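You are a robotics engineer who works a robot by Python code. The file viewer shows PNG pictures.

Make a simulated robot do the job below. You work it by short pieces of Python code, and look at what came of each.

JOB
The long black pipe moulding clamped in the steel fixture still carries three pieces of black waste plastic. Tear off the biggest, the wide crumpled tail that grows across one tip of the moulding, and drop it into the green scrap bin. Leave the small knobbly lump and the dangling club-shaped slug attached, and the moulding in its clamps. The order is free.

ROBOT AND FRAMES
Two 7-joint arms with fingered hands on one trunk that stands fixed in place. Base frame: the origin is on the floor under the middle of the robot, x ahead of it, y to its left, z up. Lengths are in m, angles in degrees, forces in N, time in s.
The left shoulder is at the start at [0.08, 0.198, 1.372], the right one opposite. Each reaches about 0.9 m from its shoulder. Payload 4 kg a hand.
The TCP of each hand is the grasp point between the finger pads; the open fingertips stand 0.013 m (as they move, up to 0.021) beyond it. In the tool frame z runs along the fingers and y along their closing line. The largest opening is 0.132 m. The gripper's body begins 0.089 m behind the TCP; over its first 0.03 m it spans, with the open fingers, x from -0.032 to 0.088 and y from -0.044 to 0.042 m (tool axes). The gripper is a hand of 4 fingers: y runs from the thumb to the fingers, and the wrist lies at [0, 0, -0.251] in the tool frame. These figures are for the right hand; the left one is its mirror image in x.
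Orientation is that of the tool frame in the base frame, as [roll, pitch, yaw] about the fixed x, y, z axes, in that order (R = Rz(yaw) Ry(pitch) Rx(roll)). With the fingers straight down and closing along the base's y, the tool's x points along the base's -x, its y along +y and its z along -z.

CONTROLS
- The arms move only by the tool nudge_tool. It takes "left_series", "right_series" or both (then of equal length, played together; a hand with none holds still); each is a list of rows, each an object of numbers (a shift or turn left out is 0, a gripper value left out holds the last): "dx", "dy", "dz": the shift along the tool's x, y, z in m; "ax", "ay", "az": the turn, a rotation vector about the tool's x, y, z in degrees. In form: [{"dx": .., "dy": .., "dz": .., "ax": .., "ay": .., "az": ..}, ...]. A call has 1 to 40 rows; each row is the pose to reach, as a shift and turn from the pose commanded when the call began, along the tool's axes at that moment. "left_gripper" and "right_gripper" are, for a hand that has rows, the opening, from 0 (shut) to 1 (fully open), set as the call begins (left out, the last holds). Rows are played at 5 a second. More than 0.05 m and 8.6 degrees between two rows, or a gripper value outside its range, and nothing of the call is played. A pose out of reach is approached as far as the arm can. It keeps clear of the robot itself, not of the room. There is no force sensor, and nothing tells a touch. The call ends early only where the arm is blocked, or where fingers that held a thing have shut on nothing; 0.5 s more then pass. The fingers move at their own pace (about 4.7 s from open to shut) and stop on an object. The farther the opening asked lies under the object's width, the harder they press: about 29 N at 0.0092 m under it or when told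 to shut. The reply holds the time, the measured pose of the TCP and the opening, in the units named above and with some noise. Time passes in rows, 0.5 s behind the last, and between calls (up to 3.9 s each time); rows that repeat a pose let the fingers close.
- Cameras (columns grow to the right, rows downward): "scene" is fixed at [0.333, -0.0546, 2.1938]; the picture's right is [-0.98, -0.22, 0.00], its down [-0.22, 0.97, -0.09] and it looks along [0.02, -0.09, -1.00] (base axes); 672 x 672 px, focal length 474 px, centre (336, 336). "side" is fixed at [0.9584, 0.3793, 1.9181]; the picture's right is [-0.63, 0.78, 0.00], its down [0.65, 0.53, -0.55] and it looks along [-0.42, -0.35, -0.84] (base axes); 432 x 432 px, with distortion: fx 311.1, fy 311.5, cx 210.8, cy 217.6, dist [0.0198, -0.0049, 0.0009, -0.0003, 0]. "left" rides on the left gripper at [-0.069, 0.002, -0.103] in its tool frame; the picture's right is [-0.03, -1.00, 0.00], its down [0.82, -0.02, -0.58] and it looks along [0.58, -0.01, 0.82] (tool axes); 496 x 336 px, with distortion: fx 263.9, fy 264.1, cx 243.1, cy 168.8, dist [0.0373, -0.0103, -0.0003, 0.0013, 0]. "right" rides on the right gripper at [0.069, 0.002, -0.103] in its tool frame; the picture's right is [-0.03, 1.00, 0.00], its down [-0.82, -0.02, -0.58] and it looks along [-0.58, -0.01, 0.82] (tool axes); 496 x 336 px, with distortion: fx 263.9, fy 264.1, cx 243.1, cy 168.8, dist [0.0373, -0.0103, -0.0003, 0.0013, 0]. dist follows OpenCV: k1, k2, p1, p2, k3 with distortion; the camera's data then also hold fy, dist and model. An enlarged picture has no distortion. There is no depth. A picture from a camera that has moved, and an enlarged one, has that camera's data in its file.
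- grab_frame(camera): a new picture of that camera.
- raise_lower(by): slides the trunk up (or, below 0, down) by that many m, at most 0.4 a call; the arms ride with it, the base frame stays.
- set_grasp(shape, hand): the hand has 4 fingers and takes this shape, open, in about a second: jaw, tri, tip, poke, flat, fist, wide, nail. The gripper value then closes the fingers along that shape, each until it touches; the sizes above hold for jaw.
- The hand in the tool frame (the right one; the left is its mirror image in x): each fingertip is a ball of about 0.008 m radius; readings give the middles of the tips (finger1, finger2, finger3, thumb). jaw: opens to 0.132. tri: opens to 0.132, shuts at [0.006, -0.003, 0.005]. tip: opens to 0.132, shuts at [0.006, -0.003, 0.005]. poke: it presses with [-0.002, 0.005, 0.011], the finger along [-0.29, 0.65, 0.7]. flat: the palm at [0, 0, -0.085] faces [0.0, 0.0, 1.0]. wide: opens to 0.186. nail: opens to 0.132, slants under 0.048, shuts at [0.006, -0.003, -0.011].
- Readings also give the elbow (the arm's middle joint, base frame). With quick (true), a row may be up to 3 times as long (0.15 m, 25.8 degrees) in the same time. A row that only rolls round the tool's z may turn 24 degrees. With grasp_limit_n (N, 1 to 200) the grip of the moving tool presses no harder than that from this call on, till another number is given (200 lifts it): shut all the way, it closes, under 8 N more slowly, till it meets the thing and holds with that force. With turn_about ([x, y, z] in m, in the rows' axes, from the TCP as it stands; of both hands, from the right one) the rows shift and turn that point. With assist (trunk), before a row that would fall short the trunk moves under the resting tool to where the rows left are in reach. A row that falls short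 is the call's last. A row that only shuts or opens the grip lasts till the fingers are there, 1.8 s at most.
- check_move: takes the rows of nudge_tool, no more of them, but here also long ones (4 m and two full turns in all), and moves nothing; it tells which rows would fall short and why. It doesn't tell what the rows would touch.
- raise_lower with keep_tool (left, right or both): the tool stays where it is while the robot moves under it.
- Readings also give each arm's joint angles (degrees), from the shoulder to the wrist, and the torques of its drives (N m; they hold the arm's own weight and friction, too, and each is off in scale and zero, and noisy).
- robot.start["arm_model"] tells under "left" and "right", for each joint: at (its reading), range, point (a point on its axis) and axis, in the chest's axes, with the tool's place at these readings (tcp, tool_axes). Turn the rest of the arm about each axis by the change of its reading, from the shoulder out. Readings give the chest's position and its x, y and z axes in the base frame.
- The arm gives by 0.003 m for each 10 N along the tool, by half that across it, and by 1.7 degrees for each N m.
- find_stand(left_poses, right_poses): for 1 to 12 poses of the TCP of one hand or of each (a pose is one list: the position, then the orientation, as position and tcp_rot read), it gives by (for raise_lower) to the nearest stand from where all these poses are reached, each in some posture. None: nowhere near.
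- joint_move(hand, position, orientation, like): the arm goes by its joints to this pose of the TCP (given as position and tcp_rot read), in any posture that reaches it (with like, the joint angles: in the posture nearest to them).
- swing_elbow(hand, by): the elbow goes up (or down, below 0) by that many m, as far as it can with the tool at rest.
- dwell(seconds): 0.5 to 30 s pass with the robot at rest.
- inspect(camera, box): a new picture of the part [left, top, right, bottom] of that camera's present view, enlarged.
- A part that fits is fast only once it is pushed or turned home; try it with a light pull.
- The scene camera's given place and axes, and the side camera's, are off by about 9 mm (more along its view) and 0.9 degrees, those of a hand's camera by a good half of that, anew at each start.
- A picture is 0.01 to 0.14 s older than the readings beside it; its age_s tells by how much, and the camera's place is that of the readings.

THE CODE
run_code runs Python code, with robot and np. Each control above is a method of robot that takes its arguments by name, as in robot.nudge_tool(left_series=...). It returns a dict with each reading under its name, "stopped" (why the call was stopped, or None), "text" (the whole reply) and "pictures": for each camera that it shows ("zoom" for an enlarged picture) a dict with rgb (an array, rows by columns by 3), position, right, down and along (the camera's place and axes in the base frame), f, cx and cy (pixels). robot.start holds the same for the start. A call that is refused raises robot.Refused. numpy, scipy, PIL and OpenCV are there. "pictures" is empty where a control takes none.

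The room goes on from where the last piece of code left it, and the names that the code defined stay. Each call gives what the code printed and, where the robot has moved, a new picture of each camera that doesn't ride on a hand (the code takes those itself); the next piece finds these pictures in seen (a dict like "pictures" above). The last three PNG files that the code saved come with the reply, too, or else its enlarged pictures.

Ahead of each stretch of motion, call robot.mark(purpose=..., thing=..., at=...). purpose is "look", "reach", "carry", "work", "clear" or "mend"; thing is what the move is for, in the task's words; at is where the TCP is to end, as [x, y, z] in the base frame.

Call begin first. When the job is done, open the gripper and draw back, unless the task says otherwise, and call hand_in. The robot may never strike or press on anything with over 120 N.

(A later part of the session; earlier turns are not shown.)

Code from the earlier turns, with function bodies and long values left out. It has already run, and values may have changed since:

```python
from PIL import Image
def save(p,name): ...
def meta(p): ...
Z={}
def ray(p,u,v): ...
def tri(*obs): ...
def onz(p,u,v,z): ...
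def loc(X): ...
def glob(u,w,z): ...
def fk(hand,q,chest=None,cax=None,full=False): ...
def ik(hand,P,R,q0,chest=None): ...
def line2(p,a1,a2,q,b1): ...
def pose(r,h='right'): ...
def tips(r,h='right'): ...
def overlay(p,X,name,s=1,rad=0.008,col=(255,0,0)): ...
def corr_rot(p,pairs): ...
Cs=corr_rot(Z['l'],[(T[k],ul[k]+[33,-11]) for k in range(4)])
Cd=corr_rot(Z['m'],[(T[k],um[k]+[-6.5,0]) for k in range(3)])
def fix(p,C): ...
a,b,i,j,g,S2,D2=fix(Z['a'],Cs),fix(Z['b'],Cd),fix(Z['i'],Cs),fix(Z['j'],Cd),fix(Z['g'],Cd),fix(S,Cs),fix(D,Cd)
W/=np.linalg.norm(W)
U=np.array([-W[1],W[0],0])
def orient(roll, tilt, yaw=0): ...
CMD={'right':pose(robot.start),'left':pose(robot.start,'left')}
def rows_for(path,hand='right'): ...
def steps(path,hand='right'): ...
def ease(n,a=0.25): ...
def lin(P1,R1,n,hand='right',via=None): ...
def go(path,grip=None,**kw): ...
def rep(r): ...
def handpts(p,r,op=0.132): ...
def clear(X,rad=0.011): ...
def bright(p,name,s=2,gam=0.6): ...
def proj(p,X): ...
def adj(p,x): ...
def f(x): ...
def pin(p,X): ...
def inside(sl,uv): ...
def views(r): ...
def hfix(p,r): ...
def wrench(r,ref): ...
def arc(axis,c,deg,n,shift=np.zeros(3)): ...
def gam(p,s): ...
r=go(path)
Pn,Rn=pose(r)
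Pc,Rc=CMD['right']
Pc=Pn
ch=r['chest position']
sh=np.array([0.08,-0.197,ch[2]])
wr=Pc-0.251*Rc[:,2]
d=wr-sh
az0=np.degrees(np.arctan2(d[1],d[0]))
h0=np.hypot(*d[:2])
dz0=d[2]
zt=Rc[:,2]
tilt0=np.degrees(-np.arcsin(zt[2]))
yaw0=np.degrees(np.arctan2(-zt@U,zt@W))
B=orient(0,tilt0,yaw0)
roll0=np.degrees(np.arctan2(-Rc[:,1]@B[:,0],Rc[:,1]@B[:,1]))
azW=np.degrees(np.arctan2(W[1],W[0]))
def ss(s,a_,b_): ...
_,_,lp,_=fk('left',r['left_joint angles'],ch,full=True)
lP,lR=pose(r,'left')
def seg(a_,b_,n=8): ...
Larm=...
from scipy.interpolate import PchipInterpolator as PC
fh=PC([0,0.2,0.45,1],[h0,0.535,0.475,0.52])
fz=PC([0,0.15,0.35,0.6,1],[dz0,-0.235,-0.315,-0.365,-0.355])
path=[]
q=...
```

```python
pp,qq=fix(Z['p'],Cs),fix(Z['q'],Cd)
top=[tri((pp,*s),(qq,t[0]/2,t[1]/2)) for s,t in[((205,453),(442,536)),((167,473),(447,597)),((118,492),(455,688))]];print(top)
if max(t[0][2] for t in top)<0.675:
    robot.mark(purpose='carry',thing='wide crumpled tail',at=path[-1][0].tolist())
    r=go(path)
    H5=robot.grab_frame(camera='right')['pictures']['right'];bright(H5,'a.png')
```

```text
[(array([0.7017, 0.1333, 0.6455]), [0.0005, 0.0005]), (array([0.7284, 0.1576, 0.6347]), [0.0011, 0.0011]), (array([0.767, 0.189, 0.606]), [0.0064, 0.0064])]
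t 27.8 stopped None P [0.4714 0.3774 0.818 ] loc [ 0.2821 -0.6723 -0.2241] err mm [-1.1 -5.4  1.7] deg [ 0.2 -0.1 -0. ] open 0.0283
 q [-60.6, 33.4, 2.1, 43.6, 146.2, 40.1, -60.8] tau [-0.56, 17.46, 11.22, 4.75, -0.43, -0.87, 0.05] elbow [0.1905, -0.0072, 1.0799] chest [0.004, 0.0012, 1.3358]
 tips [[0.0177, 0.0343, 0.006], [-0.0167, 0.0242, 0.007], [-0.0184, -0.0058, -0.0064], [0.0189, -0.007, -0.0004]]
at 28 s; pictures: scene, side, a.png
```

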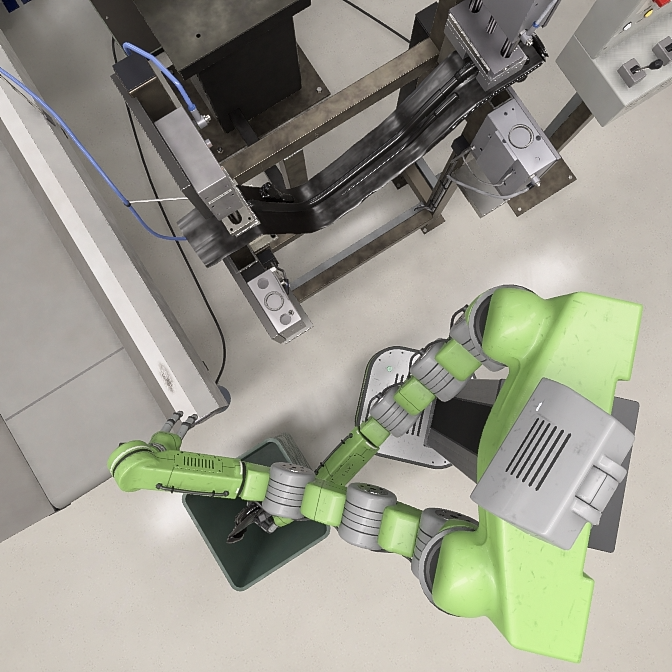

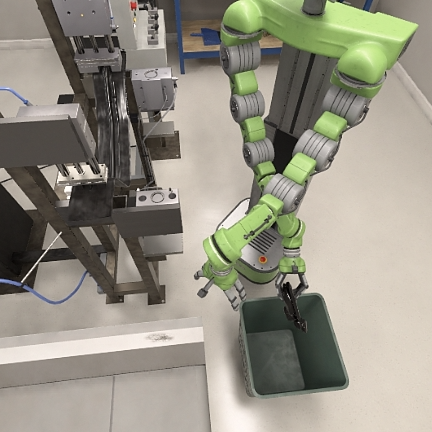

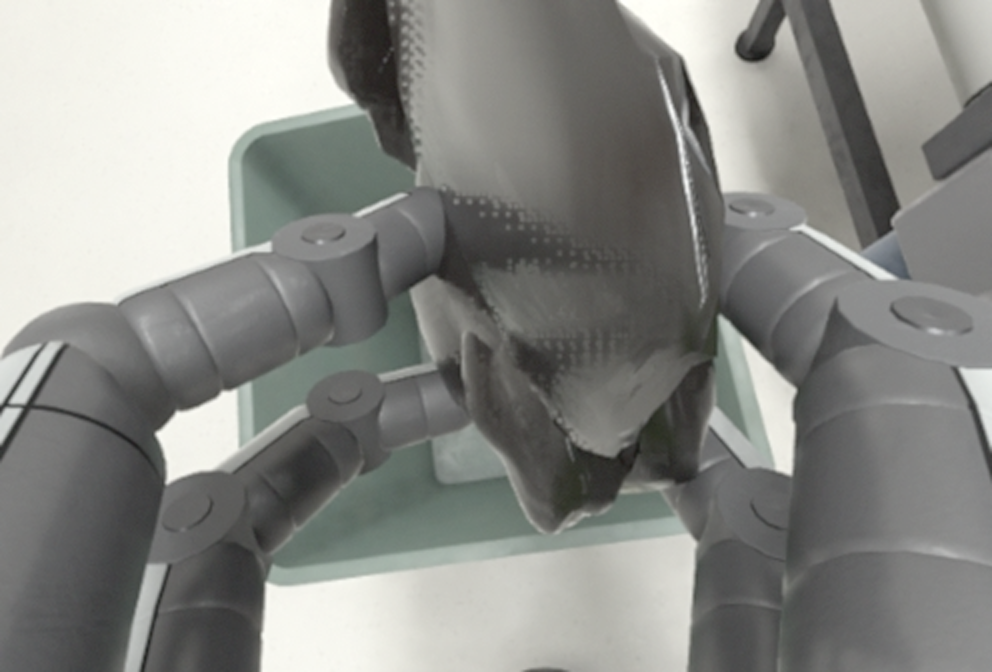

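```python
Pd=pose(r)[0]-[0,0,0.22]
robot.mark(purpose='carry',thing='wide crumpled tail',at=Pd.tolist())
r=robot.raise_lower(by=-0.22);CMD['right']=(pose(r)[0],CMD['right'][1]);rep(r)
if r['stopped'] is None:
    robot.mark(purpose='clear',thing='wide crumpled tail',at=Pd.tolist())
    r=go([CMD['right']],grip=0.8)
H6=robot.grab_frame(camera='right')['pictures']['right'];bright(H6,'a.png')
bright(robot.inspect(camera='side',box=[225,275,360,410])['pictures']['zoom'],'b.png',2,0.7)
```

```text
t 30.9 stopped None P [0.4698 0.3785 0.5978] loc [ 0.2818 -0.6743 -0.4443] err mm [0. 0. 0.] deg [-0.   0.2 -0.1] open 0.0289
 q [-60.6, 34.4, 0.0, 45.0, 146.2, 40.2, -61.0] tau [-0.02, 17.51, 10.82, 4.86, -0.28, -0.8, -0.11] elbow [0.1871, -0.0065, 0.8602] chest [0.0031, 0.0019, 1.1161]
 tips [[0.0177, 0.0343, 0.006], [-0.0167, 0.0242, 0.007], [-0.0184, -0.0058, -0.0064], [0.0175, -0.0066, 0.0002]]
t 33.2 stopped None P [0.4699 0.3788 0.5974] loc [ 0.2821 -0.6744 -0.4447] err mm [ 0.1  0.3 -0.4] deg [ 0.1 -0.1 -0. ] open 0.1065
 q [-60.6, 34.6, -0.1, 44.7, 146.2, 40.2, -60.9] tau [-0.85, 16.01, 10.58, 4.7, -0.19, -0.63, -0.07] elbow [0.1871, -0.0065, 0.8602] chest [0.0032, 0.0019, 1.1161]
 tips [[0.0172, 0.061, 0.0054], [-0.0175, 0.0604, 0.0049], [-0.0182, -0.0597, 0.0054], [0.0193, -0.0612, 0.0049]]
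at 33 s; pictures: scene, side, a.png, b.png
```

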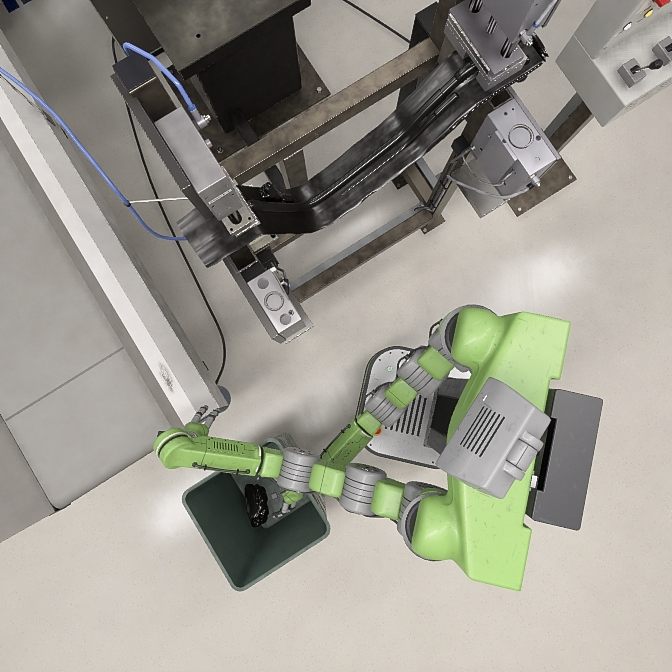

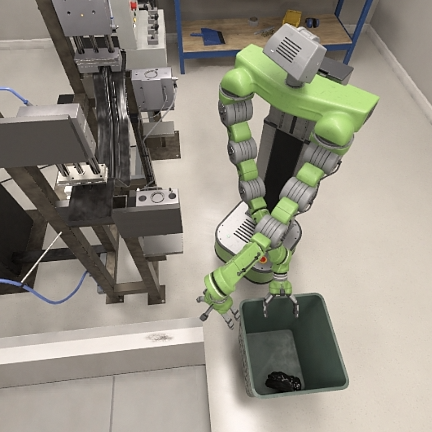

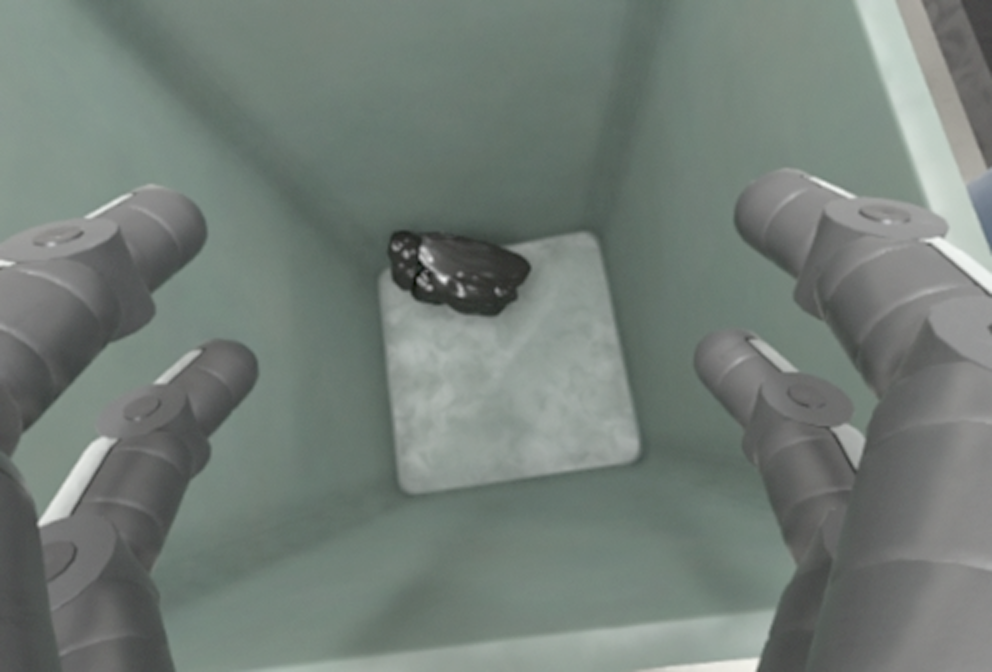

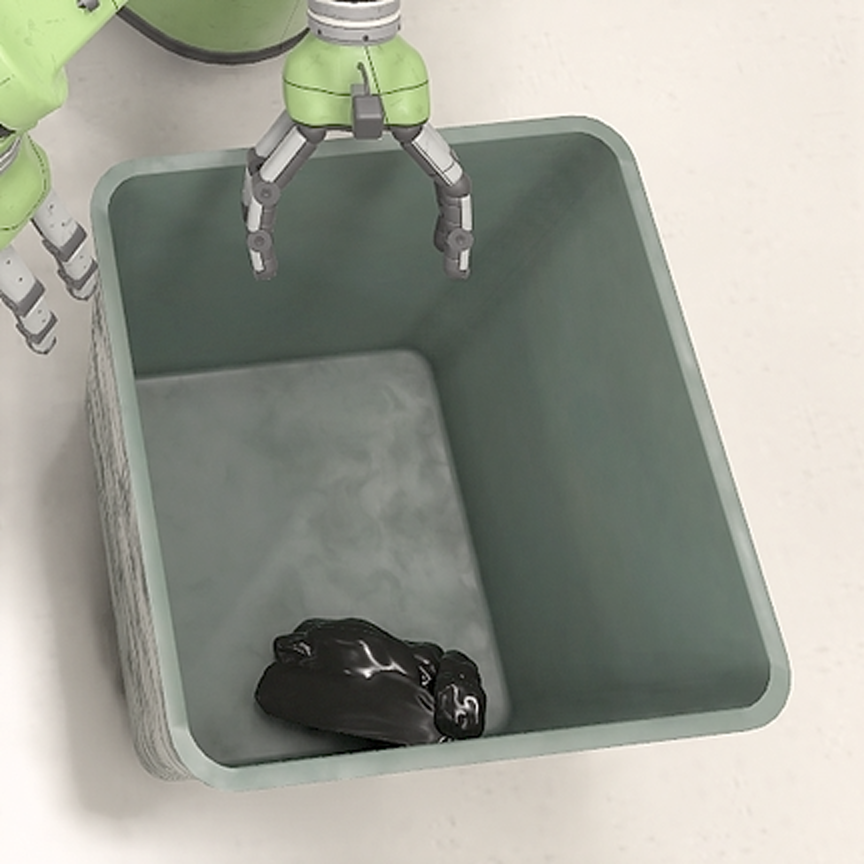

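```python
robot.mark(purpose='clear',thing='green scrap bin',at=(pose(r)[0]+[0,0,0.2]).tolist())
r=robot.raise_lower(by=0.2);CMD['right']=(pose(r)[0],CMD['right'][1]);rep(r)
d2=robot.inspect(camera='scene',box=[230,150,330,250])['pictures']['zoom'];e2=robot.inspect(camera='scene',box=[460,0,580,120])['pictures']['zoom']
Image.fromarray(np.vstack([np.hstack([gam(Z['d'],500),gam(d2,500)]),np.hstack([gam(Z['e'],500),gam(e2,500)])])).save('a.png')
```

```text
t 36.3 stopped None P [0.4705 0.3783 0.7972] loc [ 0.2821 -0.6736 -0.2449] err mm [0. 0. 0.] deg [ 0.1 -0.1 -0. ] open 0.1064
 q [-60.6, 34.4, 0.1, 44.8, 146.3, 40.3, -61.0] tau [0.19, 15.58, 11.52, 4.37, -0.16, -0.41, -0.05] elbow [0.1876, -0.008, 1.0574] chest [0.0038, 0.0025, 1.3155]
 tips [[0.0172, 0.061, 0.0054], [-0.0175, 0.0604, 0.0049], [-0.0182, -0.0597, 0.0054], [0.0193, -0.0612, 0.0049]]
at 36 s; pictures: scene, side, a.png
```

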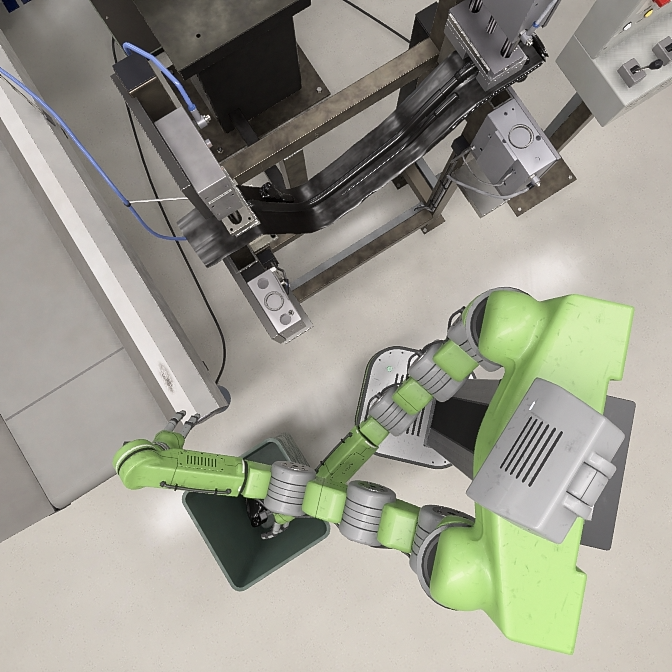

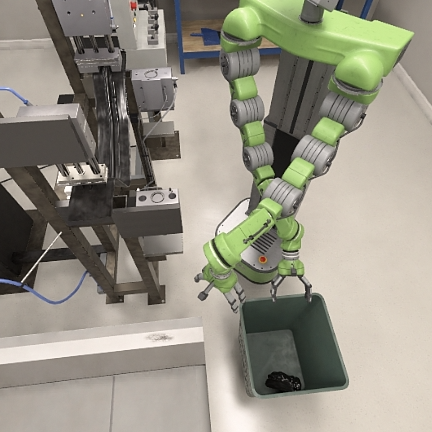

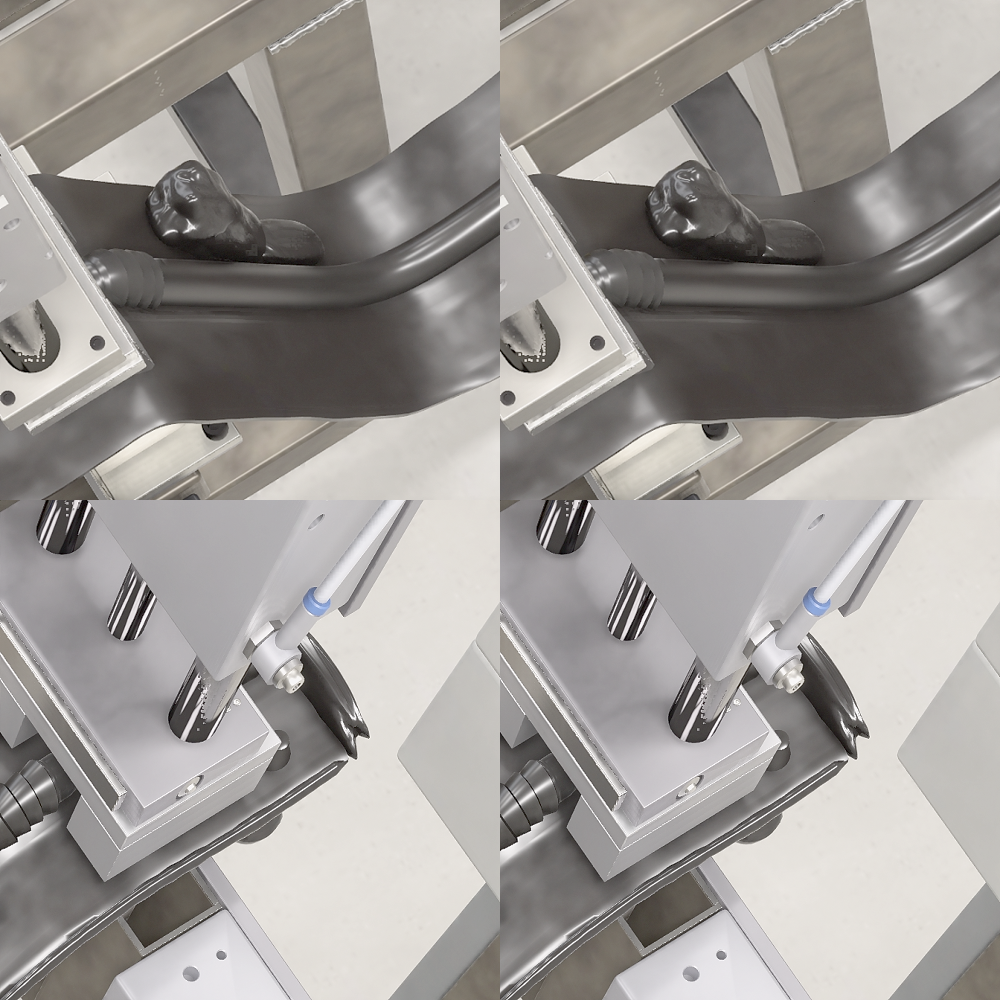

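Request:
hand_in()

```text
Handed in.
```

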